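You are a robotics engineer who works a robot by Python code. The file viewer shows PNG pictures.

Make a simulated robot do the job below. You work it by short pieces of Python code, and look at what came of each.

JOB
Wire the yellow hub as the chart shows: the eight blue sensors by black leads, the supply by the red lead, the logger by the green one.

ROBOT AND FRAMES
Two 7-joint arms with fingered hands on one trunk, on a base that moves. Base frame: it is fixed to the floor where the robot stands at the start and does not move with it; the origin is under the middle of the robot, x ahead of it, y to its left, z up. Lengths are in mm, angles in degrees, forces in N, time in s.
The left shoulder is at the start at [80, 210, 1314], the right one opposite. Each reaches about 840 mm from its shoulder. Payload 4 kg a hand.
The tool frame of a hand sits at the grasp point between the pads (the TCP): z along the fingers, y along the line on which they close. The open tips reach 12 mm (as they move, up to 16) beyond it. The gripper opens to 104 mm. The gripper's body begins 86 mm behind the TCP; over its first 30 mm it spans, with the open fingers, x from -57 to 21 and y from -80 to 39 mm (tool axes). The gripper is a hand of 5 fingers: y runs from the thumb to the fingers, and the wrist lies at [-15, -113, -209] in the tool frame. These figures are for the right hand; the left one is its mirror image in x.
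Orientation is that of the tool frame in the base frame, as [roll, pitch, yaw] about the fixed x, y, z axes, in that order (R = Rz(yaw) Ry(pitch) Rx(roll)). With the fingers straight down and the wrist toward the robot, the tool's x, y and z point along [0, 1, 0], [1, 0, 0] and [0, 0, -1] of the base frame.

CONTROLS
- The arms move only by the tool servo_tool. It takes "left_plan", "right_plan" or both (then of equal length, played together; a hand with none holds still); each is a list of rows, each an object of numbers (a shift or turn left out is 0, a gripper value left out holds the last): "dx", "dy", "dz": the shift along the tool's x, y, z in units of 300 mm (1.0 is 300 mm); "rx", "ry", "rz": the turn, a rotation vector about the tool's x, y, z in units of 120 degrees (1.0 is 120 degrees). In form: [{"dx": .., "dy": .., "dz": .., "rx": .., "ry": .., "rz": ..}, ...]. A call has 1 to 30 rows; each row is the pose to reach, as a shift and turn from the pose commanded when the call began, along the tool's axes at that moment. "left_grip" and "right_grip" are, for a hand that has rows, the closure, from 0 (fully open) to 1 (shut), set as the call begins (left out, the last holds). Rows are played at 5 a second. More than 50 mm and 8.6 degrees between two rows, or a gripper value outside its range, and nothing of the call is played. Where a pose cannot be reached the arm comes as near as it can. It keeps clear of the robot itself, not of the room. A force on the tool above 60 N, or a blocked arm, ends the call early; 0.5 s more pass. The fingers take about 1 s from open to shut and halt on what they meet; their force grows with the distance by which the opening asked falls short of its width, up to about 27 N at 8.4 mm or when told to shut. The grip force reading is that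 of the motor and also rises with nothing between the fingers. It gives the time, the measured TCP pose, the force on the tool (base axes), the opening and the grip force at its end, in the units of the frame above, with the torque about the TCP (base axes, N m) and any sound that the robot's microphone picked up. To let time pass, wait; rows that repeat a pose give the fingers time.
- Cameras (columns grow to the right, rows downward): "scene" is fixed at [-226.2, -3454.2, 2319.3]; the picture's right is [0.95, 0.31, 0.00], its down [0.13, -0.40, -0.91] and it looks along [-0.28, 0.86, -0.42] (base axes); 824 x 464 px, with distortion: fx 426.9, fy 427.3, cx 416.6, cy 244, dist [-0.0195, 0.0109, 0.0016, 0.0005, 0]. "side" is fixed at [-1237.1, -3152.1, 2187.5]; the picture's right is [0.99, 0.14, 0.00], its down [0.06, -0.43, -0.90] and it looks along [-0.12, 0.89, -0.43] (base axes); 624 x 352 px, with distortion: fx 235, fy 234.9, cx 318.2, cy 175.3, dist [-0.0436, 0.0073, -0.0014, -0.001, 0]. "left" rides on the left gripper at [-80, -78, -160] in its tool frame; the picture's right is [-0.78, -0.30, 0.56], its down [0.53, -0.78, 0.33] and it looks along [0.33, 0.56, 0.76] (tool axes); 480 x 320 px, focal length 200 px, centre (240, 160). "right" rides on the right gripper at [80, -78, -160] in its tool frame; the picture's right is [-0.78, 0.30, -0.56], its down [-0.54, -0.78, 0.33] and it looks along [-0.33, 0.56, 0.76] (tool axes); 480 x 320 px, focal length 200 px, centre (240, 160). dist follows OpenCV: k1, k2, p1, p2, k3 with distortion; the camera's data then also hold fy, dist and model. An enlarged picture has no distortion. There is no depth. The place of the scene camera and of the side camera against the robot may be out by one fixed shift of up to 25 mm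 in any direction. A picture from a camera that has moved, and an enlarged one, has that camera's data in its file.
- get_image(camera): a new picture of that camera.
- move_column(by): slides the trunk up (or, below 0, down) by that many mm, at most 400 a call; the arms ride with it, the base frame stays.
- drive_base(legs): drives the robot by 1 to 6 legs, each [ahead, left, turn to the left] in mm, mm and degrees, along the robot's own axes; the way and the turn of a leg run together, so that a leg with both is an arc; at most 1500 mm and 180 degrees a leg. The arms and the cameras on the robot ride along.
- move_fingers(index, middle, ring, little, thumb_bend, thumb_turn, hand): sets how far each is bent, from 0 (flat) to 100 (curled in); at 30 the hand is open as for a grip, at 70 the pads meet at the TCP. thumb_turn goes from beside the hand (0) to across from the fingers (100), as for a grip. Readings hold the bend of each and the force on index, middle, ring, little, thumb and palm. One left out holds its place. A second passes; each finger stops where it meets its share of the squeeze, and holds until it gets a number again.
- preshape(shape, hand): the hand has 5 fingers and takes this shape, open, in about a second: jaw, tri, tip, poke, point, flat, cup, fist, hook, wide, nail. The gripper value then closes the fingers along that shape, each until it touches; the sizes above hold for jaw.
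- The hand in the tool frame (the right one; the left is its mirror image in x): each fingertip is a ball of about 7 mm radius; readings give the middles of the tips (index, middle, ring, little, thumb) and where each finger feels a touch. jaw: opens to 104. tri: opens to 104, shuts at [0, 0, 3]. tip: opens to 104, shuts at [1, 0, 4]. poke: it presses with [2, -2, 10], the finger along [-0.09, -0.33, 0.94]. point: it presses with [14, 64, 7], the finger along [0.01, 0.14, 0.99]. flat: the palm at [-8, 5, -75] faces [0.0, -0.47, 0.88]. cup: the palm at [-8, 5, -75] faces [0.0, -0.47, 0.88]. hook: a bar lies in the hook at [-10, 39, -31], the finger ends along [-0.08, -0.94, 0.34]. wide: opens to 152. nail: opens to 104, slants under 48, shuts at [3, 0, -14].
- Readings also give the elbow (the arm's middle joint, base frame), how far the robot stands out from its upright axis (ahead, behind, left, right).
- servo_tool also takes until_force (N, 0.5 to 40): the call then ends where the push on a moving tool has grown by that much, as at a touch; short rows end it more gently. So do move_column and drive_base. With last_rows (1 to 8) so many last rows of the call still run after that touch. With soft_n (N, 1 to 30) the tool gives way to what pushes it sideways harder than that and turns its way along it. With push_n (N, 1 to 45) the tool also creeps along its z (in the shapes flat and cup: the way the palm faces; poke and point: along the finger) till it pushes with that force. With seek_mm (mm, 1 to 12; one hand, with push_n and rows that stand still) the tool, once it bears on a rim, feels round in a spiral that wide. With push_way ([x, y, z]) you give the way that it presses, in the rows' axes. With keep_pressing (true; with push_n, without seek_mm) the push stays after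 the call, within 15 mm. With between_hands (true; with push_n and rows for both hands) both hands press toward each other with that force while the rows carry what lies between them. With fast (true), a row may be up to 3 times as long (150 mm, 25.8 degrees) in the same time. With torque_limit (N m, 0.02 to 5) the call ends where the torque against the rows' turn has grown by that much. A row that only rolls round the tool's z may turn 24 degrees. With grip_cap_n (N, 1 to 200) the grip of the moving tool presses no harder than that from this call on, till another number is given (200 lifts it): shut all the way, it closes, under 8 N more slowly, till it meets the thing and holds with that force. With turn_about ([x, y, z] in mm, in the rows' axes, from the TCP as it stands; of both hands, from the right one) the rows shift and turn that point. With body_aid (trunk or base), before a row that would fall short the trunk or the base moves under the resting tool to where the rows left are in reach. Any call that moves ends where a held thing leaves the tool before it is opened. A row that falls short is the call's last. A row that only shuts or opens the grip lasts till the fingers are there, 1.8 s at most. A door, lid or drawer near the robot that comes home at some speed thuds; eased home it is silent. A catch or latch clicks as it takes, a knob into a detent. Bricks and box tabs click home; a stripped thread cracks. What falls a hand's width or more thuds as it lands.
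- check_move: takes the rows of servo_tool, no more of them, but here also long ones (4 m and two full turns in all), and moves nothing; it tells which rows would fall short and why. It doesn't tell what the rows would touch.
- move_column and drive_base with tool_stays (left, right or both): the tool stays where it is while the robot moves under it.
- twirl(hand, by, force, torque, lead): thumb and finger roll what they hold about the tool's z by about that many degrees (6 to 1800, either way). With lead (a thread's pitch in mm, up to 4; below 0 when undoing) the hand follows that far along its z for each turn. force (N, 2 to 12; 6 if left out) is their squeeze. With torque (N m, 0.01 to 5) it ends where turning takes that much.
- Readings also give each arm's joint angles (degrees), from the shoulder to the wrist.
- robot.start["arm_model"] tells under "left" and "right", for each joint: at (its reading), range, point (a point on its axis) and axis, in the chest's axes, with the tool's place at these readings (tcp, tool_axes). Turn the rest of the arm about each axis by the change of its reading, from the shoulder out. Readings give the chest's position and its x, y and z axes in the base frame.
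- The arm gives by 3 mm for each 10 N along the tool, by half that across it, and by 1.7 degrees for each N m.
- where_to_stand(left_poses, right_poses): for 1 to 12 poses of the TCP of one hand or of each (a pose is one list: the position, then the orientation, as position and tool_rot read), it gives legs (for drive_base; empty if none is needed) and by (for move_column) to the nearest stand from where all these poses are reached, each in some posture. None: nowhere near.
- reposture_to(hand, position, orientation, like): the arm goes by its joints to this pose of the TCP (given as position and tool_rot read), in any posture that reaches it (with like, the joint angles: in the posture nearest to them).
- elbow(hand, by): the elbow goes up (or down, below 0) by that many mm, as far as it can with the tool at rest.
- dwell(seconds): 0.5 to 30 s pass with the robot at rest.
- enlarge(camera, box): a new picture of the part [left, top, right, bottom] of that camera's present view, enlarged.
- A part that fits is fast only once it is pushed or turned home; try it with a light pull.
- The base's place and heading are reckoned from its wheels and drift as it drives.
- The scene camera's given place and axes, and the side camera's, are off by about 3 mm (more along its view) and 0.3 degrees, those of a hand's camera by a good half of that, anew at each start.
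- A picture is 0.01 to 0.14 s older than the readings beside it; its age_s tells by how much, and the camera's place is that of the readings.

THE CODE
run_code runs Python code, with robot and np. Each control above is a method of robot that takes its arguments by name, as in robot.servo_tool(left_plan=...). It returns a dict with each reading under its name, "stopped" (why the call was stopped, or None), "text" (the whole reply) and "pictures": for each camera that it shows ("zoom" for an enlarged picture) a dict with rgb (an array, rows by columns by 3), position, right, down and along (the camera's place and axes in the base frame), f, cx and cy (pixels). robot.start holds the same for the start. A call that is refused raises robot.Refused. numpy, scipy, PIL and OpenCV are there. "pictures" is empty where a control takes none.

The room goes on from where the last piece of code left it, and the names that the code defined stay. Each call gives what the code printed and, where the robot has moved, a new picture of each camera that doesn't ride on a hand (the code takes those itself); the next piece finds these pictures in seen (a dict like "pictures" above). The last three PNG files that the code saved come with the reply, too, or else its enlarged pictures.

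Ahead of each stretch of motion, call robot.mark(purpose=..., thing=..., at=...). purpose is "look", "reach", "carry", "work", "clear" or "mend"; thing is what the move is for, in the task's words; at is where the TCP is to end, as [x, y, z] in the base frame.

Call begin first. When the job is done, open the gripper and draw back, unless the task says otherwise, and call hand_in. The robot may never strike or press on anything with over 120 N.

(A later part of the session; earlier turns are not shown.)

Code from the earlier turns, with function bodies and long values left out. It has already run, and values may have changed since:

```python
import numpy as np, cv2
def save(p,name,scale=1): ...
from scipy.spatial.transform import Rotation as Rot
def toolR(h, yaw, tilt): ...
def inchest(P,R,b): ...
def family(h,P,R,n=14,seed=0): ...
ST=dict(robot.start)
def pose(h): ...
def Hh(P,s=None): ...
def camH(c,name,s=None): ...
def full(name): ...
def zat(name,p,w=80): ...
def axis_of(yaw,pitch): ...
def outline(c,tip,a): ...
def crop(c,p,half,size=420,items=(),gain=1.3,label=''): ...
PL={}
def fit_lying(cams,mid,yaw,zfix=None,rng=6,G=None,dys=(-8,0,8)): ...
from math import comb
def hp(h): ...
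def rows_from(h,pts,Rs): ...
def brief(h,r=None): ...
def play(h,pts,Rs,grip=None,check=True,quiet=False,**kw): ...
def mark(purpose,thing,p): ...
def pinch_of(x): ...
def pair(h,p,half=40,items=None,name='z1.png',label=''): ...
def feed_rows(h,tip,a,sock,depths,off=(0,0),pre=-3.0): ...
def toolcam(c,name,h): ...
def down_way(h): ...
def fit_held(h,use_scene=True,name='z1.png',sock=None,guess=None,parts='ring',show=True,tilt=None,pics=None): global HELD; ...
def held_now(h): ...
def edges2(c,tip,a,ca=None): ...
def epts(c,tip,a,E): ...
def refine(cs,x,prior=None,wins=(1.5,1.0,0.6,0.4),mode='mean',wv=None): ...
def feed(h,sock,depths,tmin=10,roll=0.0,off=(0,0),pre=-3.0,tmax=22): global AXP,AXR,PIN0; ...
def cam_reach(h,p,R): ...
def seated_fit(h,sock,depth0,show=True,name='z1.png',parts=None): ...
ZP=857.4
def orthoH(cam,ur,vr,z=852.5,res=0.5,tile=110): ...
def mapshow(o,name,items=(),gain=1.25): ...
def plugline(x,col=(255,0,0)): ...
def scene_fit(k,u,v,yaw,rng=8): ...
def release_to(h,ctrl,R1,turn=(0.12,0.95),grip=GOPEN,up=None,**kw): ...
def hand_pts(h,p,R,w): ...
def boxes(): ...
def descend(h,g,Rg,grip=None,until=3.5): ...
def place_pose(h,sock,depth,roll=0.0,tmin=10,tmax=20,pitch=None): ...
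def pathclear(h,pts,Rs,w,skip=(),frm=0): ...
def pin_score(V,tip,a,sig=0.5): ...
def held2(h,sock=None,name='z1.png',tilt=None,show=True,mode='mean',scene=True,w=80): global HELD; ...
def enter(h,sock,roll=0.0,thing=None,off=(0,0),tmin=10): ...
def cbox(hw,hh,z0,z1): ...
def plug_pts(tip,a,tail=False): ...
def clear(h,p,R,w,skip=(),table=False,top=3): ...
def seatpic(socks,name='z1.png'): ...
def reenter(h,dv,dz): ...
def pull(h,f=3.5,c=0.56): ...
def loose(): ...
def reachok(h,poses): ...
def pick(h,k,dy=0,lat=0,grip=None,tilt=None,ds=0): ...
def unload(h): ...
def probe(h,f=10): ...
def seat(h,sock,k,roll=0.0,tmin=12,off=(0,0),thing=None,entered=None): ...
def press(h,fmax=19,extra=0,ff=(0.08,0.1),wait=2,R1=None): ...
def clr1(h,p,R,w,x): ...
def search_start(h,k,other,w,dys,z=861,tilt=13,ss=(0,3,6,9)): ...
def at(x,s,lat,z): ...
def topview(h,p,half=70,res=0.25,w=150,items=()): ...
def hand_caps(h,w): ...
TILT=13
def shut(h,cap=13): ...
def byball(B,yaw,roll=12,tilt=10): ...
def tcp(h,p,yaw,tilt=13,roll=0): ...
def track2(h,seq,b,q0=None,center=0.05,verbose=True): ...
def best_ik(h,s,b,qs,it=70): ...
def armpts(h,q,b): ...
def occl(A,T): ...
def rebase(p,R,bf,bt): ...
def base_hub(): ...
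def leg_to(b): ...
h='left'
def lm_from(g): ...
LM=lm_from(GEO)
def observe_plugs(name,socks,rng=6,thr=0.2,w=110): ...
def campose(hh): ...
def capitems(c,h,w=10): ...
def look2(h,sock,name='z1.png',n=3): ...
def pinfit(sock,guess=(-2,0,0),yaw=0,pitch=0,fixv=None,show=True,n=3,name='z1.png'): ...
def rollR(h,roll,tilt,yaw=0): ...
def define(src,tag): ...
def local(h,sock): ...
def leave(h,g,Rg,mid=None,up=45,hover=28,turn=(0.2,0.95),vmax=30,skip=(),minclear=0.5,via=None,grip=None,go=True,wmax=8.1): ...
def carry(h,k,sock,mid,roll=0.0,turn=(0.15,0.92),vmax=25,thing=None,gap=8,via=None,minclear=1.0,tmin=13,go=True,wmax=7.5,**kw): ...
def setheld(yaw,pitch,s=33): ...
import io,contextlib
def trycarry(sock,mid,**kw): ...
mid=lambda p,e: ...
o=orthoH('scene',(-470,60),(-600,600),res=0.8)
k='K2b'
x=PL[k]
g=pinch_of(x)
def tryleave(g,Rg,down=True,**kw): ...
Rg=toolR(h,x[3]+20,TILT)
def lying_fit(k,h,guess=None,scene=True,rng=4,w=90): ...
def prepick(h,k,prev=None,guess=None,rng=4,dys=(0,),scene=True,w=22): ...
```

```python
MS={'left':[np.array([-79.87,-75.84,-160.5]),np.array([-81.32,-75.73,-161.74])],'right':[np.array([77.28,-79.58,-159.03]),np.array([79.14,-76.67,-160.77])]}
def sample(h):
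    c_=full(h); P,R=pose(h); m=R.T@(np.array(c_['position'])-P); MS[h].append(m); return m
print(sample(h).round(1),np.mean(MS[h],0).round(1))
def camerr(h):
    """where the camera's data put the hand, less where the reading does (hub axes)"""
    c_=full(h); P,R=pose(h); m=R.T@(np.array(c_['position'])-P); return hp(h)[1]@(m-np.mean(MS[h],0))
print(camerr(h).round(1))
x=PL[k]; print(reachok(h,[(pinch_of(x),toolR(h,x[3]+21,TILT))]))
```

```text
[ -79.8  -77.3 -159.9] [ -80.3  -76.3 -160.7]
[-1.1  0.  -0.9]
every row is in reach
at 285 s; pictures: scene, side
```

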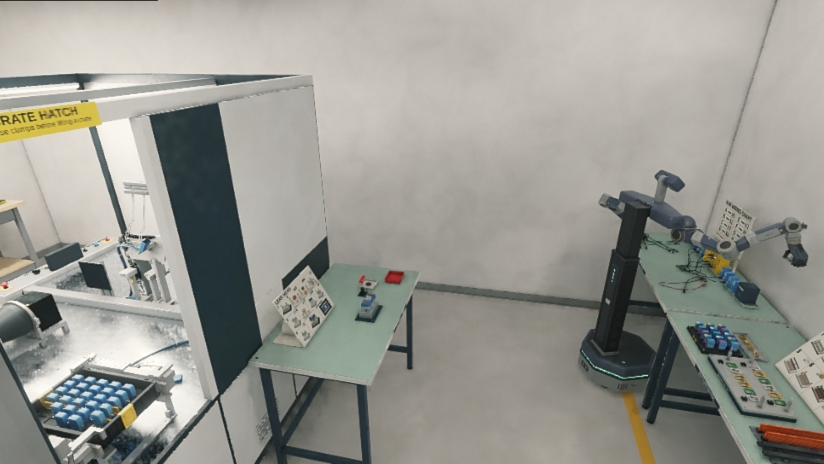

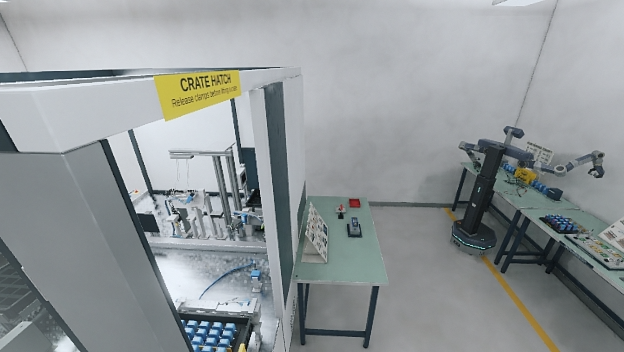

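```python
def pick(h,k,dy=0,lat=0,grip=None,tilt=None,ds=0):
    sample(h); ce=camerr(h); x=PL[k]; a=axis_of(x[3],0); g=pinch_of(x)+lat*np.array([-a[1],a[0],0])-ds*a-np.r_[ce[:2],0]; Rg=toolR(h,x[3]+dy,TILT if tilt is None else tilt)
    r=descend(h,g,Rg,grip=grip)
    if hp(h)[0][2]>861: print('TOO HIGH'); pair(h,g); return False
    shut(h); sample(h); held2(h,scene=False,show=True); return HELD['good']>0.4
MS[h].pop()
CUR=k; print(pick(h,k,dy=21,lat=-0.5))
```

```text
left t=287.5 pinch [-396.3  297.1  857.7] yaw/tilt/roll [-73.   13.   -0.1] F [ 0.6 -0.5  1.1] T [ 0.03 -0.   -0.01] w 23.3 gf 0.2
   tips [-2.3, 18.7, -13.3] [-2.2, -18.8, -15.1] ff [0.1, 0.2, 0.0, 0.0, 0.9, 0.1] q [ 106   80 -128   88  127  -26  -49] elbow [-740.  212. 1223.]
   >> left_touch: [-, -, -, -, [2.6, -20.6, -7.5]] | left joints allow a turn about the tool's z of: [140.0, -20.0] | stopped in row 10 (left hand): the force on the tool changed by as much as was asked; the commanded pose now lies on the row's line, as far along as the tool got
left t=289.6 pinch [-395.2  296.   857.2] yaw/tilt/roll [-73.   12.9  -0. ] F [-0.9 -0.   2.6] T [0.03 0.02 0.05] w 11.0 gf 13.3
   tips [-3.3, 11.4, -13.7] [-2.7, -12.6, -16.5] ff [12.4, 0.1, 0.1, 0.0, 12.5, 0.0] q [ 106   80 -128   88  126  -26  -49] elbow [-738.  213. 1222.]
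   >> left_mean force: [-0.22, 0.17, 3.31] | left_touch: [[-2.8, 8.1, -12.8], -, -, -, [-3.3, -9.1, -15.2]] | right_mean force: [-0.06, -0.29, 0.01] | left joints allow a turn about the tool's z of: [140.0, -20.0]
held: tip [-393.9  266.3  856.1] yaw,pitch [-86.6  -3.1] good 0.78 grip pt [-0.4 -0.5] s 29.8 in-hand yaw,pitch [-13.5  15.7]  
True
at 290 s; pictures: scene, side, z1.png
```

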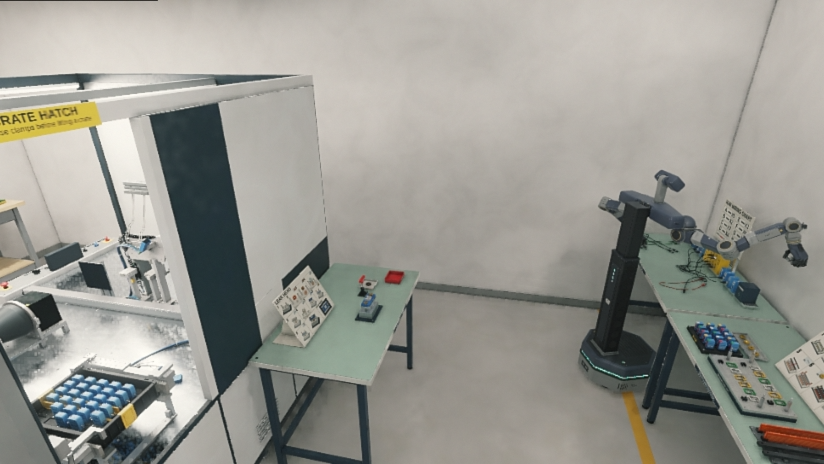

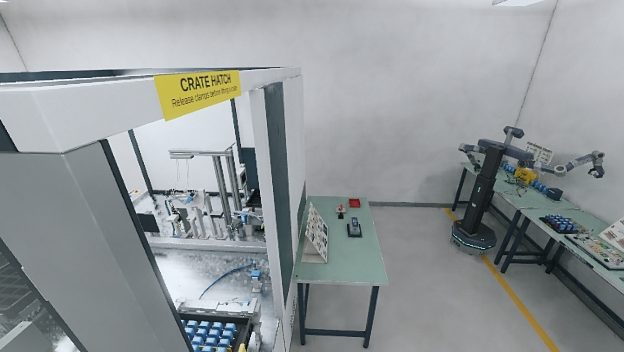

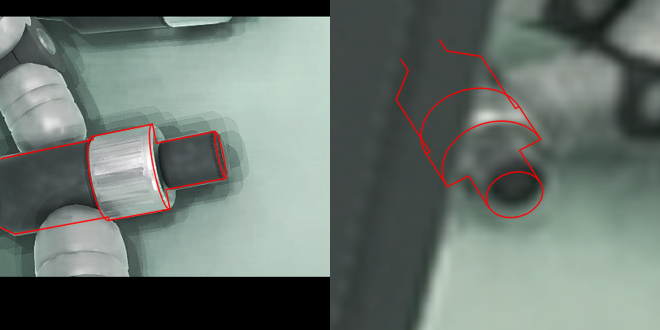

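```python
HELD0=dict(HELD); setheld(-5,12,30.5)
for m2 in ((-330,-190,990),(-280,-150,990),(-240,-100,990)):
  for turn in ((0.15,0.92),(0.5,0.95),(0.05,0.5)):
    mid=lambda p,e:[p+[0,-15,80],np.array([-400,40,950.]),np.array(m2,float),np.array([-170,40,1020.]),e+[-45,14,55],e+[-14,0,6]]
    print(m2,turn,trycarry('X5',mid,roll=23,vmax=32,turn=turn))
  pts,Rs=carry(h,k,'X5',mid,go=False,roll=23,vmax=32); print(np.round(pts[::3]).astype(int).tolist())
```

```text
(-330, -190, 990) (0.15, 0.92) rows 23 path clearance [(6.9, 'in X6', 'thumb mid', 22), (15 left hand would fall short: row 6, 7, 8, 9, 10, 11, 12, 13, 14, 15, 16, 17, 18, 19, 20, 21, 22, 23 (row 6: the arm would meet the robot's body; short 
(-330, -190, 990) (0.5, 0.95) rows 25 path clearance [(6.9, 'in X6', 'thumb mid', 24), (17 left hand would fall short: row 7, 9, 10, 11, 12, 13, 14, 15, 16, 17, 18, 19, 20, 21, 22, 23, 24, 25 (row 7: the arm would meet the robot's body; shor
(-330, -190, 990) (0.05, 0.5) rows 25 path clearance [(6.9, 'in X6', 'thumb mid', 24), (14 left hand would fall short: row 5, 6, 7, 8, 9, 10, 11, 12, 13, 14, 15, 16, 17, 18, 19, 20, 21, 22, 23, 24, 25 (row 5: the arm would meet the robot's b
rows 23 path clearance [(6.9, 'in X6', 'thumb mid', 22), (15.1, 'in X3', 'thumb mid', 18), (27.1, 'K2a', 'index mid', 2)]
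[[-395, 293, 865], [-392, 226, 911], [-377, 139, 937], [-343, 56, 959], [-273, 1, 976], [-182, 9, 974], [-100, 42, 948], [-43, 54, 907]]
(-280, -150, 990) (0.15, 0.92) rows 22 path clearance [(6.9, 'in X6', 'thumb mid', 21), (16 left hand would fall short: row 6, 7, 8, 9, 10, 11, 12, 13, 14, 15, 16, 17, 18, 19, 20, 21, 22 (row 6: the arm would meet the robot's body; short by 2
(-280, -150, 990) (0.5, 0.95) rows 25 path clearance [(6.9, 'in X6', 'thumb mid', 24), (17 left hand would fall short: row 7, 9, 10, 11, 12, 13, 14, 15, 16, 17, 18, 19, 20, 21, 22, 23, 24, 25 (row 7: the arm would meet the robot's body; shor
(-280, -150, 990) (0.05, 0.5) rows 25 path clearance [(6.9, 'in X6', 'thumb mid', 24), (15 left hand would fall short: row 5, 6, 7, 8, 9, 10, 11, 12, 13, 14, 15, 16, 17, 18, 19, 20, 21, 22, 23, 24, 25 (row 5: the arm would meet the robot's b
rows 22 path clearance [(6.9, 'in X6', 'thumb mid', 21), (16.6, 'in X3', 'thumb mid', 17), (27.6, 'K2a', 'index mid', 2)]
[[-395, 293, 866], [-390, 225, 911], [-368, 138, 939], [-325, 58, 961], [-247, 10, 977], [-156, 22, 970], [-75, 51, 934], [-38, 53, 904]]
(-240, -100, 990) (0.15, 0.92) rows 21 path clearance [(6.9, 'in X6', 'thumb mid', 20), (19 left hand would fall short: row 6, 7, 8, 9, 10, 11, 12, 13, 14, 15, 16, 17, 18, 19, 20, 21 (row 6: the arm would meet the robot's body; short by 27.0 
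(-240, -100, 990) (0.5, 0.95) rows 24 path clearance [(6.9, 'in X6', 'thumb mid', 23), (20 left hand would fall short: row 6, 8, 9, 10, 11, 12, 13, 14, 15, 16, 17, 18, 19, 20, 21, 22, 23, 24 (row 6: the arm would meet the robot's body; short
(-240, -100, 990) (0.05, 0.5) rows 24 path clearance [(6.9, 'in X6', 'thumb mid', 23), (18 left hand would fall short: row 5, 6, 7, 8, 9, 10, 11, 12, 13, 14, 15, 16, 17, 18, 19, 20, 21, 22, 23, 24 (row 5: the arm would meet the robot's body;
rows 21 path clearance [(6.9, 'in X6', 'thumb mid', 20), (19.2, 'in X3', 'thumb mid', 16), (28.3, 'K2a', 'index mid', 2)]
[[-395, 293, 866], [-387, 224, 913], [-359, 138, 941], [-306, 62, 964], [-222, 22, 978], [-129, 36, 964], [-55, 54, 918]]
at 290 s; pictures: scene, side
```

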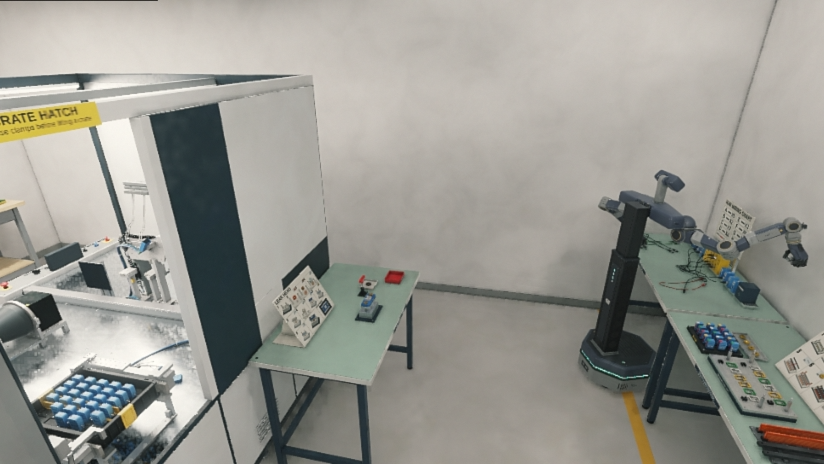

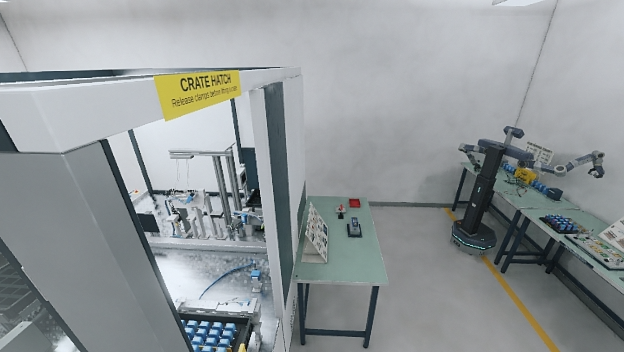

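```python
for m0,m1 in (((30,-5,80),(-310,90,950)),((70,-5,80),(-300,100,950)),((110,-10,80),(-280,100,950))):
  for via,turn in ((None,(0.4,0.95)),([toolR(h,-100,TILT)],(0.02,0.95))):
    mid=lambda p,e:[p+m0,np.array(m1,float),np.array([-290,-150,990.]),np.array([-170,40,1020.]),e+[-45,14,55],e+[-14,0,6]]
    print(m0,via is not None,trycarry('X5',mid,roll=23,vmax=32,turn=turn,via=via))
  pts,Rs=carry(h,k,'X5',mid,go=False,roll=23,vmax=32); print(np.round(pts[::3]).astype(int).tolist())
```

```text
(30, -5, 80) False rows 23 path clearance [(6.9, 'in X6', 'thumb mid', 22), (18 left hand would fall short: row 6, 7, 8, 9, 10, 11, 12, 13, 14, 15, 16, 17, 18, 19, 20, 21, 22, 23 (row 6: the arm would meet the robot's body; short 
(30, -5, 80) True rows 23 path clearance [(6.9, 'in X6', 'thumb mid', 22), (19 left hand would fall short: row 8 (row 8: the arm would meet the robot's body; short by 12.0 mm and 3.0 degrees; another posture of the arm reaches th
rows 21 path clearance [(6.9, 'in X6', 'thumb mid', 20), (17.1, 'in X3', 'thumb mid', 16), (26.9, 'K2a', 'index tip', 2)]
[[-392, 295, 865], [-362, 235, 913], [-331, 151, 940], [-290, 70, 962], [-217, 17, 978], [-127, 34, 962], [-54, 54, 917]]
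(70, -5, 80) False rows 23 path clearance [(6.9, 'in X6', 'thumb mid', 22), (18 left hand would fall short: row 6, 7, 8, 9, 10, 11, 12, 13, 14, 15, 16, 17, 18, 19, 20, 21, 22, 23 (row 6: the arm would meet the robot's body; short 
(70, -5, 80) True rows 23 path clearance [(6.9, 'in X6', 'thumb mid', 22), (19 left hand would fall short: row 8 (row 8: the arm would meet the robot's body; short by 9.0 mm and 2.0 degrees; another posture of the arm reaches the
rows 21 path clearance [(6.9, 'in X6', 'thumb mid', 20), (17.0, 'in X3', 'thumb mid', 16), (24.3, 'K2a', 'index tip', 2)]
[[-390, 295, 864], [-347, 244, 910], [-317, 161, 938], [-282, 78, 961], [-215, 19, 978], [-126, 34, 962], [-54, 54, 917]]
(110, -10, 80) False rows 23 path clearance [(6.9, 'in X6', 'thumb mid', 22), (17 left hand would fall short: row 7, 8, 9, 10, 11, 12, 13, 14, 15, 16, 17, 18, 19, 20, 21, 22, 23 (row 7: the arm would meet the robot's body; short by 
(110, -10, 80) True rows 23 path clearance [(6.9, 'in X6', 'thumb mid', 22), (18 left hand would fall short: row 8 (row 8: the arm would meet the robot's body; short by 6.0 mm and 2.0 degrees; another posture of the arm reaches the
rows 21 path clearance [(6.9, 'in X6', 'thumb mid', 20), (16.8, 'in X3', 'thumb mid', 16), (18.0, 'K2a', 'thumb tip', 2)]
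[[-388, 295, 862], [-334, 252, 904], [-301, 171, 935], [-272, 87, 958], [-214, 20, 977], [-126, 34, 962], [-54, 54, 917]]
at 290 s; pictures: scene, side
```

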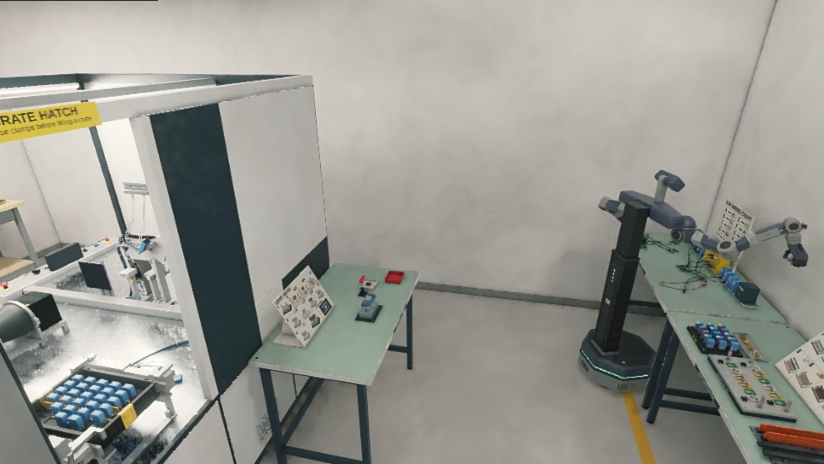

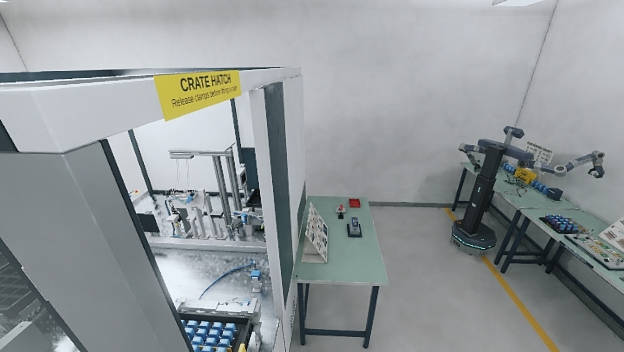

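```python
from scipy.interpolate import PchipInterpolator
def curve2(h,ctrl,keys,vmax=32,wmax=8.0,start=None,ease=(1,1)):
    """Bezier path; keys: (fraction of the way, R) the hand passes through"""
    p0,R0=hp(h) if start is None else start; C=np.array([p0]+[np.asarray(c,float) for c in ctrl]); n=len(C)-1
    t=np.linspace(0,1,500); B=sum(comb(n,i)*((1-t)**(n-i)*t**i)[:,None]*C[i] for i in range(n+1))
    s=np.r_[0,np.cumsum(np.linalg.norm(np.diff(B,axis=0),axis=1))]; fr=s/s[-1]
    ks=[(0.,R0)]+[(f,R0 if R is None else R) for f,R in keys]
    if ks[-1][0]<1: ks.append((1.,ks[-1][1]))
    base=toolR(h,0,0); E=np.array([Rot.from_matrix(R@base.T).as_euler('ZXY') for f,R in ks]); E[:,0]=np.unwrap(E[:,0])
    I=PchipInterpolator([f for f,R in ks],E); RR=Rot.from_euler('ZXY',I(fr)); da=np.degrees((RR[1:]*RR[:-1].inv()).magnitude())
    cost=np.r_[0,np.cumsum(np.maximum(np.diff(s)/vmax,da/wmax))]+1e-9*t; T=cost[-1]
    for N in range(3,90):
        v=np.minimum(1,np.minimum((np.arange(N)+0.7)/2.5 if ease[0] else 9,(np.arange(N)[::-1]+0.5)/3.0 if ease[1] else 9))*np.ones(N)
        if v.sum()>=T: break
    tt=np.interp(np.cumsum(v)/v.sum()*T,cost,t)
    return list(np.array([np.interp(tt,t,B[:,i]) for i in range(3)]).T),list(Rot.from_euler('ZXY',I(np.clip(np.interp(tt,t,fr),0,1))).as_matrix()@base)
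def chk(h,pts,Rs,w=12,skip=(),frm=2):
    pc=pathclear(h,pts,Rs,w,skip=skip,frm=frm)
    return len(pts),pc[:2],('too many rows' if len(pts)>30 else robot.check_move(**{h+'_plan':rows_from(h,pts,Rs)})['text'].split('\n')[0][:170])
def bring(h,k,sock,pts,Rs,thing):
    n,pc,txt=chk(h,pts,Rs,skip=(k,)); print(n,pc,txt)
    if pc[0][0]<1: raise RuntimeError('too near')
    mark('carry',thing,pts[-1]+[18,0,0]); ul=np.r_[0,0,unload(h)[2]+0.5]
    r=play(h,[p+ul for p in pts],Rs); sample(h); return held2(h,sock,shift=local(h,sock))
p=hp(h)[0]; e,Re=place_pose(h,'X5',-8,23,tmin=13)
for m0,m1 in (((20,-10,80),(-340,80,950)),((50,-5,80),(-310,100,950))):
  for y1 in (-100,-112,-125):
    ctrl=[p+m0,m1,(-300,-160,990),(-170,40,1020),e+[-45,14,55],e+[-14,0,6],e]
    pts,Rs=curve2(h,ctrl,[(0.22,toolR(h,y1,TILT)),(0.42,toolR(h,y1+12,TILT)),(0.94,Re)]); print(m0,y1,chk(h,pts,Rs,skip=(k,)))
```

```text
(20, -10, 80) -100 (25, [(6.9, 'in X6', 'thumb mid', 24), (17.2, 'in X3', 'thumb mid', 20)], "left hand would fall short: row 9 (row 9: the arm would meet the robot's body; short by 24.0 mm and 3.0 degrees; another posture of the arm reaches the last pose; with bo")
(20, -10, 80) -112 (28, [(6.9, 'in X6', 'thumb mid', 27), (12.5, 'K2a', 'index mid', 2)], "left hand would fall short: row 11 (row 11: the arm would meet the robot's body; short by 14.0 mm and 2.0 degrees; another posture of the arm reaches the last pose; with ")
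(20, -10, 80) -125 (31, [(6.9, 'in X6', 'thumb mid', 30), (7.0, 'K2a', 'index mid', 2)], 'too many rows')
(50, -5, 80) -100 (25, [(6.9, 'in X6', 'thumb mid', 24), (17.1, 'in X3', 'thumb mid', 20)], "left hand would fall short: row 9 (row 9: the arm would meet the robot's body; short by 21.0 mm and 3.0 degrees; another posture of the arm reaches the last pose; with bo")
(50, -5, 80) -112 (28, [(6.9, 'in X6', 'thumb mid', 27), (10.1, 'K2a', 'index tip', 2)], "left hand would fall short: row 11 (row 11: the arm would meet the robot's body; short by 10.0 mm and 2.0 degrees; another posture of the arm reaches the last pose; with ")
(50, -5, 80) -125 (30, [(5.6, 'K2a', 'index mid', 2), (6.9, 'in X6', 'thumb mid', 29)], "left hand would fall short: row 13 (row 13: the arm would meet the robot's body; short by 9.0 mm and 3.0 degrees; another posture of the arm reaches the last pose; with b")
at 290 s; pictures: scene, side
```

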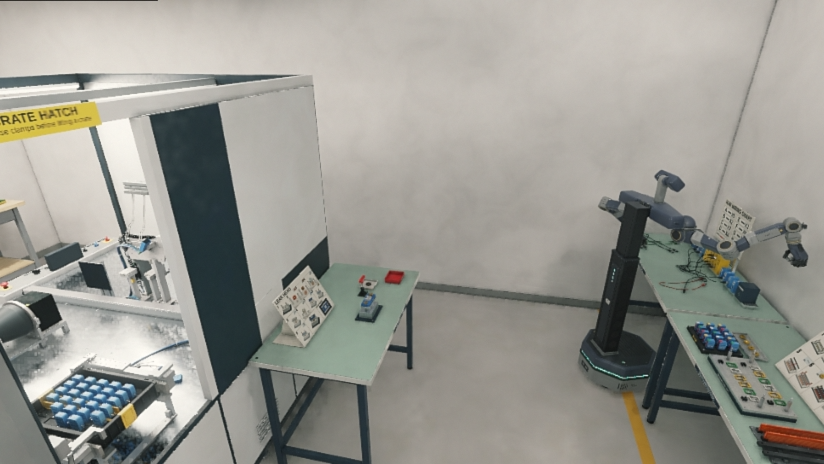

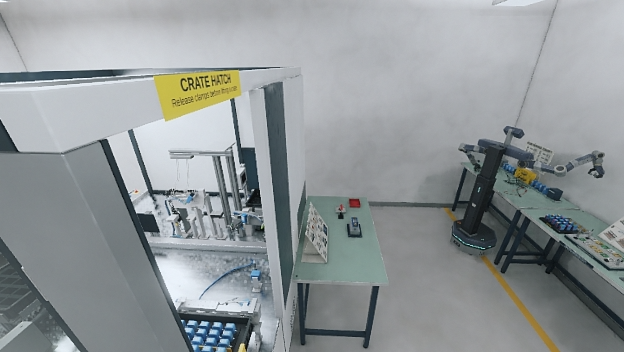

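```python
for m0,m1,m2 in (((30,-10,60),(-320,90,890),(-290,-160,950)),((60,-5,65),(-270,130,900),(-280,-160,960)),((100,-5,70),(-240,150,920),(-270,-160,970)),((130,0,80),(-200,170,940),(-270,-160,980))):
  for y1 in (-80,-100):
    ctrl=[p+m0,m1,m2,(-170,40,1020),e+[-45,14,55],e+[-14,0,6],e]
    pts,Rs=curve2(h,ctrl,[(0.25,toolR(h,y1,TILT)),(0.45,toolR(h,y1+8,TILT)),(0.94,Re)]); print(m0,y1,chk(h,pts,Rs,skip=(k,)))
  print(np.round(pts[::2]).astype(int).tolist())
```

```text
(30, -10, 60) -80 (23, [(6.9, 'in X6', 'thumb mid', 22), (15.4, 'K2a', 'index tip', 2)], 'left hand would fall short: row 9, 10, 11, 12, 13, 14, 15, 16, 17, 18, 19, 20, 21, 22, 23 (row 9: joint 3, 5 at its end (1 is at the shoulder); short by 22.0 mm and 2.0 d')
(30, -10, 60) -100 (26, [(6.9, 'in X6', 'thumb mid', 25), (11.9, 'K2a', 'index tip', 2)], "left hand would fall short: row 10, 11, 12, 13, 14, 15, 16, 17, 18, 19, 20, 21, 22, 23, 24, 25, 26 (row 10: the arm would meet the robot's body; short by 30.0 mm and 4.0 ")
[[-392, 294, 863], [-374, 261, 885], [-354, 204, 898], [-333, 147, 910], [-308, 92, 922], [-276, 45, 937], [-246, 23, 948], [-216, 14, 956], [-186, 15, 960], [-156, 22, 960], [-122, 35, 954], [-74, 51, 933], [-43, 54, 907]]
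(60, -5, 65) -80 (23, [(6.9, 'in X6', 'thumb mid', 22), (16.7, 'in X3', 'thumb mid', 18)], "left hand would fall short: row 8, 9, 10, 11, 12, 13, 14, 15, 16, 17, 18, 19, 20, 21, 22, 23 (row 8: the arm would meet the robot's body; short by 21.0 mm and 2.0 degrees")
(60, -5, 65) -100 (25, [(6.9, 'in X6', 'thumb mid', 24), (14.1, 'K2a', 'index tip', 2)], "left hand would fall short: row 9 (row 9: the arm would meet the robot's body; short by 16.0 mm and 2.0 degrees; another posture of the arm reaches the last pose; with bo")
[[-391, 295, 862], [-361, 272, 885], [-331, 218, 903], [-307, 161, 916], [-282, 104, 930], [-254, 57, 944], [-229, 32, 954], [-202, 20, 961], [-171, 20, 964], [-140, 28, 961], [-102, 42, 949], [-55, 54, 918], [-38, 53, 904]]
(100, -5, 70) -80 (23, [(6.9, 'in X6', 'thumb mid', 22), (14.2, 'K2a', 'thumb tip', 2)], "left hand would fall short: row 7, 8, 9, 10, 11, 12, 13, 14, 15, 16, 17, 18, 19, 20, 21, 22, 23 (row 7: the arm would meet the robot's body; short by 9.0 mm and 0.0 degre")
(100, -5, 70) -100 (25, [(6.9, 'in X6', 'thumb mid', 24), (13.3, 'K2a', 'thumb tip', 2)], "left hand would fall short: row 9 (row 9: the arm would meet the robot's body; short by 7.0 mm and 1.0 degrees; another posture of the arm reaches the last pose; with bod")
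[[-390, 296, 861], [-353, 281, 884], [-315, 236, 906], [-288, 181, 922], [-266, 123, 936], [-243, 73, 950], [-224, 44, 959], [-200, 26, 966], [-170, 22, 968], [-138, 29, 964], [-101, 43, 950], [-55, 54, 918], [-38, 53, 904]]
(130, 0, 80) -80 (23, [(6.9, 'in X6', 'thumb mid', 22), (14.3, 'K2a', 'thumb tip', 2)], "left hand would fall short: row 7 (row 7: the arm would meet the robot's body; short by 3.0 mm and 0.0 degrees; another posture of the arm reaches the last pose; with bod")
(130, 0, 80) -100 (25, [(6.9, 'in X6', 'thumb mid', 24), (12.1, 'K2a', 'thumb tip', 2)], "left hand would fall short: row 10 (row 10: the arm would meet the robot's body; short by 30.0 mm and 5.0 degrees; another posture of the arm reaches the last pose; with ")
[[-390, 296, 861], [-350, 288, 883], [-304, 254, 909], [-272, 202, 928], [-250, 144, 944], [-231, 92, 957], [-217, 59, 965], [-198, 35, 972], [-170, 24, 973], [-138, 29, 967], [-101, 43, 951], [-55, 54, 918], [-38, 53, 904]]
at 290 s; pictures: scene, side
```

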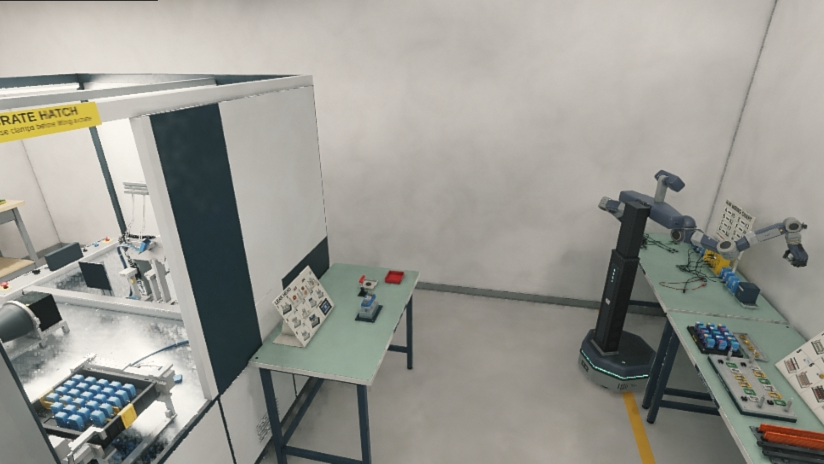

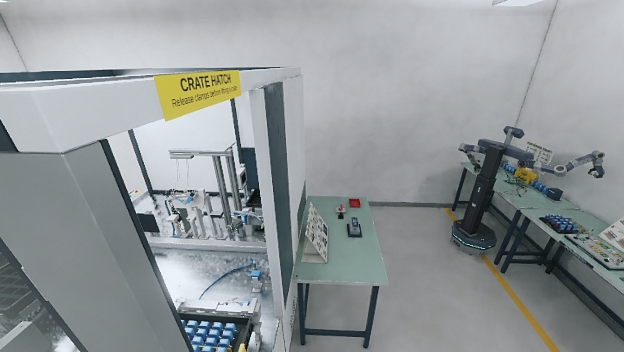

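```python
for m0,m1,m2 in (((20,10,130),(-240,250,1040),(-290,-200,1000)),((40,20,130),(-180,300,1040),(-290,-200,1000)),((20,0,150),(-280,200,1080),(-290,-200,1020)),((60,30,130),(-150,330,1020),(-300,-200,1000))):
  for y1 in (-70,-90):
    ctrl=[p+m0,m1,m2,(-200,0,1020),e+[-45,14,55],e+[-14,0,6],e]
    pts,Rs=curve2(h,ctrl,[(0.25,toolR(h,y1,TILT)),(0.5,toolR(h,y1+10,TILT)),(0.94,Re)]); print(m0,y1,chk(h,pts,Rs,skip=(k,)))
  print(np.round(pts[::2]).astype(int).tolist())
```

```text
(20, 10, 130) -70 (24, [(6.9, 'in X6', 'thumb mid', 23), (11.2, 'in X3', 'thumb mid', 19)], "left hand would fall short: row 6 (row 6: the arm would meet the robot's body; short by 17.0 mm and 0.0 degrees; another posture of the arm reaches the last pose; with bo")
(20, 10, 130) -90 (26, [(6.9, 'in X6', 'thumb mid', 25), (11.7, 'in X3', 'thumb mid', 21)], "left hand would fall short: row 9 (row 9: the arm would meet the robot's body; short by 30.0 mm and 2.0 degrees; another posture of the arm reaches the last pose; with bo")
[[-394, 297, 866], [-376, 291, 914], [-347, 258, 956], [-320, 208, 981], [-296, 153, 996], [-272, 96, 1003], [-244, 48, 1003], [-217, 22, 999], [-186, 12, 990], [-155, 16, 977], [-121, 28, 961], [-75, 48, 932], [-43, 54, 907]]
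(40, 20, 130) -70 (24, [(6.9, 'in X6', 'thumb mid', 23), (11.4, 'in X3', 'thumb mid', 19)], "left hand would fall short: row 6 (row 6: the arm would meet the robot's body; short by 5.0 mm and 0.0 degrees; another posture of the arm reaches the last pose; with bod")
(40, 20, 130) -90 (26, [(6.9, 'in X6', 'thumb mid', 25), (11.8, 'in X3', 'thumb mid', 21)], "left hand would fall short: row 9 (row 9: the arm would meet the robot's body; short by 21.0 mm and 2.0 degrees; another posture of the arm reaches the last pose; with bo")
[[-392, 297, 865], [-368, 298, 911], [-330, 276, 953], [-298, 231, 980], [-273, 176, 995], [-252, 119, 1002], [-231, 68, 1004], [-211, 36, 1000], [-185, 19, 992], [-154, 18, 978], [-120, 29, 961], [-74, 48, 932], [-43, 54, 907]]
(20, 0, 150) -70 (24, [(6.9, 'in X6', 'thumb mid', 23), (11.6, 'in X3', 'thumb mid', 19)], "left hand would fall short: row 6, 7 (row 6: the arm would meet the robot's body; short by 25.0 mm and 1.0 degrees; another posture of the arm reaches the last pose; with")
(20, 0, 150) -90 (26, [(6.9, 'in X6', 'thumb mid', 25), (12.0, 'in X3', 'thumb mid', 21)], "left hand would fall short: row 8 (row 8: the arm would meet the robot's body; short by 18.0 mm and 1.0 degrees; another posture of the arm reaches the last pose; with bo")
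[[-394, 296, 866], [-381, 287, 917], [-360, 253, 966], [-337, 203, 997], [-314, 147, 1015], [-288, 89, 1023], [-256, 38, 1021], [-224, 13, 1012], [-191, 6, 999], [-159, 12, 984], [-123, 26, 965], [-75, 48, 933], [-43, 54, 907]]
(60, 30, 130) -70 (24, [(6.9, 'in X6', 'thumb mid', 23), (11.7, 'in X3', 'thumb mid', 19)], "left hand would fall short: row 7 (row 7: the arm would meet the robot's body; short by 27.0 mm and 1.0 degrees; another posture of the arm reaches the last pose; with bo")
(60, 30, 130) -90 (26, [(6.9, 'in X6', 'thumb mid', 25), (12.2, 'in X3', 'thumb mid', 21)], "left hand would fall short: row 9 (row 9: the arm would meet the robot's body; short by 10.0 mm and 1.0 degrees; another posture of the arm reaches the last pose; with bo")
[[-391, 298, 865], [-362, 304, 907], [-319, 288, 947], [-285, 245, 973], [-261, 190, 988], [-242, 132, 996], [-225, 79, 999], [-209, 45, 997], [-185, 23, 990], [-155, 20, 978], [-121, 30, 961], [-74, 48, 932], [-43, 54, 907]]
at 290 s; pictures: scene, side
```

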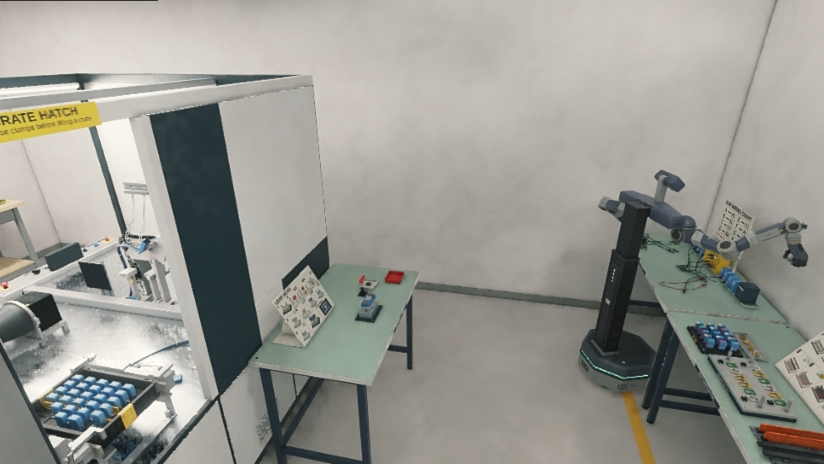

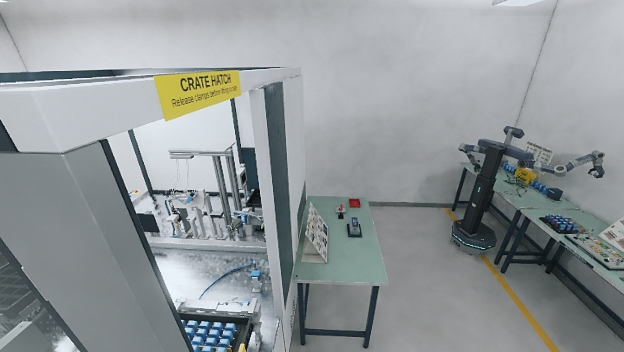

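```python
for name,ctrl,y in (('slow',[p+(20,10,130),(-240,250,1000),(-240,60,1000)],-73),('fwd',[p+(20,0,110),(-250,330,980),(-170,280,1000),(-220,60,1000)],-73),('fwd yaw',[p+(20,0,110),(-250,330,980),(-170,280,1000),(-220,60,1000)],-45),('left',[p+(10,30,110),(-280,400,980),(-170,300,1000),(-220,60,1000)],-73),('low fwd',[p+(20,0,60),(-260,300,915),(-200,250,930),(-220,60,960)],-73)):
    for vm in (14,30):
        pts,Rs=curve2(h,ctrl,[(0.5,toolR(h,y,TILT)),(1.0,toolR(h,y+10,TILT))],vmax=vm); pts=pts[:30]; Rs=Rs[:30]; print(name,vm,chk(h,pts,Rs,skip=(k,))[::2])
r=robot.check_move(left_plan=rows_from(h,pts,Rs)); print(r.keys()); print(r['text'])
```

```text
slow 14 (30, "left hand would fall short: row 13 (row 13: the arm would meet the robot's body; short by 6.0 mm and 0.0 degrees; another posture of the arm reaches the last pose; with b")
slow 30 (16, "left hand would fall short: row 7 (row 7: the arm would meet the robot's body; short by 7.0 mm and 0.0 degrees; another posture of the arm reaches the last pose; with bod")
fwd 14 (30, "left hand would fall short: row 17 (row 17: the arm would meet the robot's body; short by 7.0 mm and 0.0 degrees; another posture of the arm reaches the last pose; with b")
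fwd 30 (18, "left hand would fall short: row 9 (row 9: the arm would meet the robot's body; short by 16.0 mm and 0.0 degrees; another posture of the arm reaches the last pose; with bo")
fwd yaw 14 (30, "left hand would fall short: row 9 (row 9: the arm would meet the robot's body; short by 6.0 mm and 1.0 degrees; another posture of the arm reaches the last pose; with bod")
fwd yaw 30 (18, "left hand would fall short: row 5 (row 5: the arm would meet the robot's body; short by 9.0 mm and 1.0 degrees; another posture of the arm reaches the last pose; with bod")
left 14 (30, "left hand would fall short: row 20 (row 20: the arm would meet the robot's body; short by 13.0 mm and 0.0 degrees; another posture of the arm reaches the last pose; with ")
left 30 (19, "left hand would fall short: row 10 (row 10: the arm would meet the robot's body; short by 9.0 mm and 0.0 degrees; another posture of the arm reaches the last pose; with b")
low fwd 14 (30, "left hand would fall short: row 16 (row 16: the arm would meet the robot's body; short by 14.0 mm and 0.0 degrees; another posture of the arm reaches the last pose; with ")
low fwd 30 (16, 'every row is in reach')
dict_keys(['stopped', 'text', 'every row is in reach', 'left fingertips at the last pose, as now bent (base frame)', 'pictures'])
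every row is in reach
left fingertips at the last pose, as now bent (base frame): [[765.0, -145.0, 960.0], [742.0, -135.0, 1001.0], [729.0, -121.0, 1003.0], [723.0, -110.0, 1005.0], [744.0, -157.0, 961.0]]
at 290 s; pictures: scene, side
```

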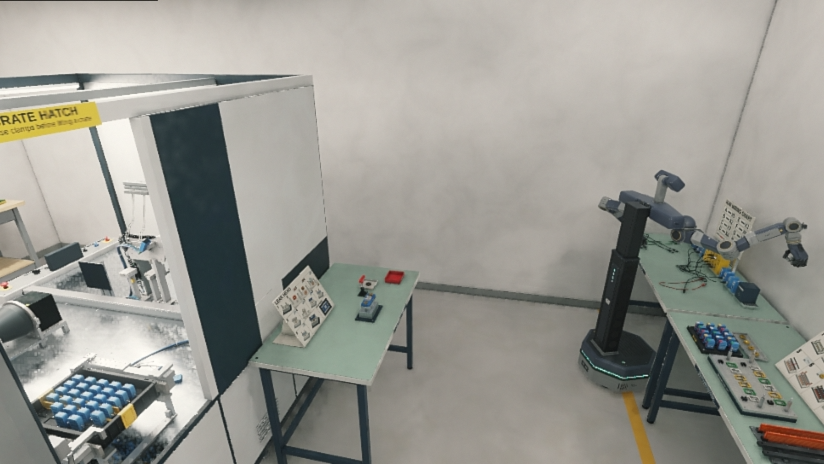

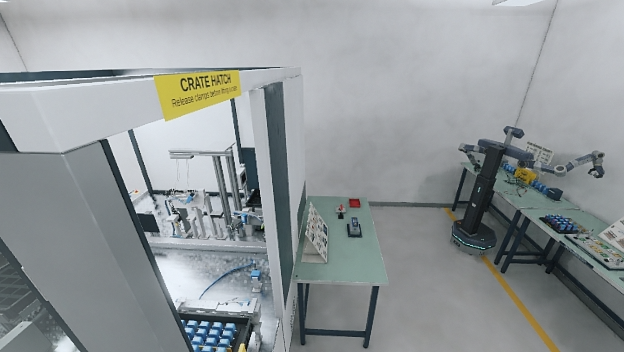

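```python
best=None
for m1 in ((-200,290,1040),(-220,290,1000),(-230,300,960),(-240,290,930)):
  for vm in (28,32,36):
    ctrl=[p+(30,10,110),m1,(-250,80,985),(-250,-50,985)]
    pts,Rs=curve2(h,ctrl,[(0.4,toolR(h,-73,TILT)),(1.0,toolR(h,-50,TILT))],vmax=vm,ease=(1,1)); c_=chk(h,pts,Rs,skip=(k,)); print(m1,vm,c_[0],c_[2][:110])
    sc=0 if c_[2].startswith('every') else (float(c_[2].split('short by ')[1].split(' ')[0]) if c_[2].split('(')[0].count(',')==0 else 99)
    if best is None or sc<best[0]: best=(sc,pts,Rs)
print(best[0])
if best[0]<8:
    mark('carry','black lead plug to hub socket X5',LM['X5']+[-20,0,0])
    r=play(h,[q+[0,0,1.5] for q in best[1]],best[2],check=False)
    o=orthoH('scene',(-470,60),(-600,600),res=0.8); mapshow(o,'m1.png',loose())
```

```text
(-200, 290, 1040) 28 21 left hand would fall short: row 8 (row 8: the arm would meet the robot's body; short by 17.0 mm and 0.0 degree
(-200, 290, 1040) 32 18 left hand would fall short: row 7 (row 7: the arm would meet the robot's body; short by 21.0 mm and 0.0 degree
(-200, 290, 1040) 36 17 left hand would fall short: row 7 (row 7: the arm would meet the robot's body; short by 34.0 mm and 0.0 degree
(-220, 290, 1000) 28 20 left hand would fall short: row 8 (row 8: the arm would meet the robot's body; short by 27.0 mm and 0.0 degree
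(-220, 290, 1000) 32 18 left hand would fall short: row 7 (row 7: the arm would meet the robot's body; short by 20.0 mm and 0.0 degree
(-220, 290, 1000) 36 16 left hand would fall short: row 6 (row 6: the arm would meet the robot's body; short by 10.0 mm and 0.0 degree
(-230, 300, 960) 28 20 left hand would fall short: row 8 (row 8: the arm would meet the robot's body; short by 19.0 mm and 0.0 degree
(-230, 300, 960) 32 18 left hand would fall short: row 7 (row 7: the arm would meet the robot's body; short by 14.0 mm and 0.0 degree
(-230, 300, 960) 36 16 left hand would fall short: row 6 (row 6: the arm would meet the robot's body; short by 4.0 mm and 0.0 degrees
(-240, 290, 930) 28 20 left hand would fall short: row 8 (row 8: the arm would meet the robot's body; short by 18.0 mm and 0.0 degree
(-240, 290, 930) 32 17 left hand would fall short: row 7 (row 7: the arm would meet the robot's body; short by 22.0 mm and 0.0 degree
(-240, 290, 930) 36 16 every row is in reach
0
left t=291.7 pinch [-296.2  240.5  951. ] yaw/tilt/roll [-73.  13.  -0.] F [-0.3 -0.6 -0.1] T [-0.02 -0.02 -0.02] w 10.2 gf 6.5
   tips [-3.1, 12.2, -14.1] [-2.3, -14.6, -15.6] ff [5.6, 0.0, 0.1, 0.1, 5.5, 0.1] q [  84  104 -133  105  126   -8  -16] elbow [-635.  258. 1350.]
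   >> left_touch: [[-1.8, 7.0, -13.8], -, -, -, [-3.7, -7.6, -15.3]] | left hand out of reach, approached as far as the arm can: row 6 (row 6: the arm would meet the robot's body; short by 7.0 mm and 0.0 degrees) | left joints allow a turn about the tool's z of: [170.0, 0.0]
at 292 s; pictures: scene, side, m1.png
```

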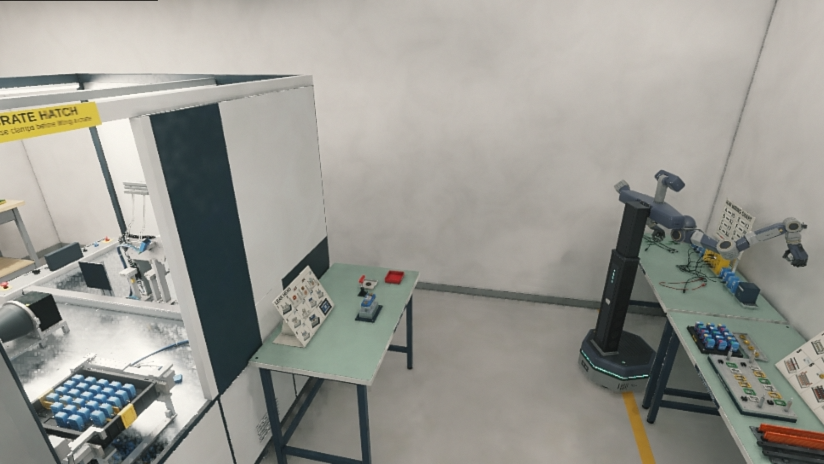

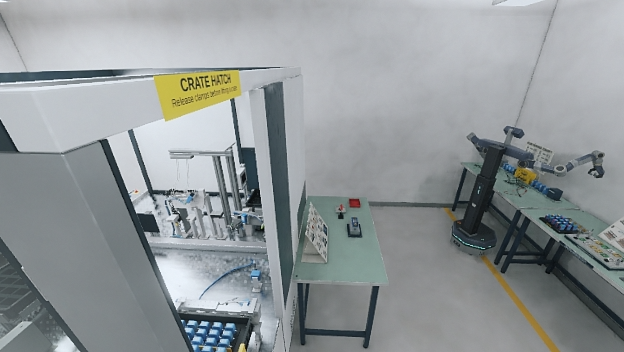

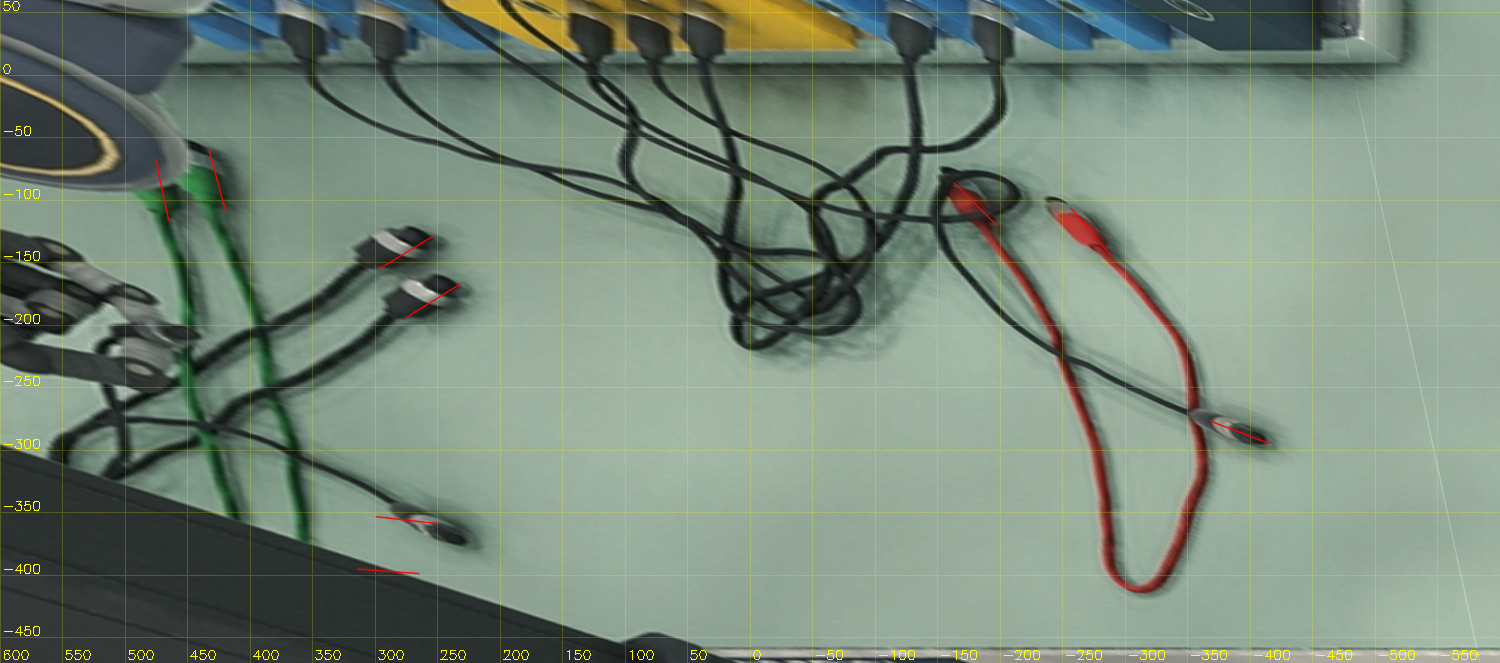

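```python
held2(h,scene=False); p=hp(h)[0]
e,Re=place_pose(h,'X5',-8,23,tmin=13)
for ctrl,keys in (([p+(20,-60,20),(-260,60,985),(-290,-170,990),(-170,40,1020),e+[-45,14,55],e+[-14,0,6],e],[(0.3,toolR(h,-70,TILT)),(0.94,Re)]),
                  ([p+(20,-60,20),(-260,60,985),(-290,-170,990),(-170,40,1020),e+[-45,14,55],e+[-14,0,6],e],[(0.3,toolR(h,-85,TILT)),(0.94,Re)]),
                  ([p+(20,-60,20),(-260,60,985),(-290,-170,990),(-170,40,1020),e+[-45,14,55],e+[-14,0,6],e],[(0.3,toolR(h,-50,TILT)),(0.94,Re)])):
    pts,Rs=curve2(h,ctrl,keys); print(chk(h,pts,Rs,skip=(k,)))
P,R=pose(h); b=(*base_hub(),ST['chest position'][2]); pp,rr=inchest(Hh(P),hp(h)[1],b)
for mg,q,pts_ in family(h,pp,rr,n=24): print(int(mg),q.round(0),(Rot.from_euler('z',b[2],degrees=True).as_matrix()@(pts_[3]+[6,0,0])+[b[0],b[1],b[3]]).round(0))
```

```text
held: tip [-293.2  208.3  952.5] yaw,pitch [-84.4  -1.2] good 0.75 grip pt [-0.1 -2.2] s 32.8 in-hand yaw,pitch [-11.4  13.9]  
(20, [(4.7, 'in X6', 'thumb mid', 19), (14.1, 'in X3', 'thumb mid', 15)], 'every row is in reach')
(22, [(4.7, 'in X6', 'thumb mid', 21), (14.0, 'in X3', 'thumb mid', 17)], 'every row is in reach')
(18, [(4.7, 'in X6', 'thumb mid', 17), (13.3, 'in X3', 'thumb mid', 13)], 'every row is in reach')
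24 [-76. -42.  98. 105.  63. -73.  -9.] [-673.  135. 1037.]
23 [-76. -42.  97. 105.  63. -72.  -9.] [-675.  136. 1038.]
23 [-75. -42.  97. 105.  63. -72.  -9.] [-675.  136. 1039.]
22 [-75. -43.  97. 105.  63. -71.  -8.] [-677.  138. 1042.]
21 [-75. -44.  96. 105.  64. -71.  -8.] [-680.  141. 1045.]
20 [  -7.   82.  112.  105.  -43.  -94. -106.] [-250.   36. 1226.]
19 [  -8.   79.  110.  105.  -42.  -96. -104.] [-251.   31. 1215.]
18 [ 68.  16. -26. 105.  41. -96. -28.] [-551.   51.  970.]
14 [  42.   15.    4.  105.   35. -101.  -33.] [-515.   35.  968.]
14 [  40.   15.    7.  105. -146.  101.  146.] [-513.   34.  968.]
14 [  40.   15.    7.  105.   34. -101.  -34.] [-513.   34.  968.]
13 [  36.   15.   12.  105. -147.  102.  145.] [-507.   31.  968.]
12 [  32.   15.   16.  105. -148.  102.  144.] [-501.   29.  968.]
12 [  27.   16.   22.  105.   31. -103.  -37.] [-494.   26.  969.]
11 [  23.   16.   26.  105.   30. -104.  -38.] [-488.   24.  970.]
10 [  20.   17.   30.  105.   29. -104.  -39.] [-483.   22.  971.]
8 [  80.  108. -139.  105.   -1.    5.  116.] [-611.  256. 1369.]
5 [  78.  110. -142.  105.   29.    6.   87.] [-599.  255. 1379.]
2 [  76.  112. -145.  105. -130.   -8. -111.] [-586.  254. 1388.]
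1 [105.  56. -94. 105.  71. -59.  -3.] [-706.  176. 1097.]
at 292 s; pictures: scene, side, z1.png
```

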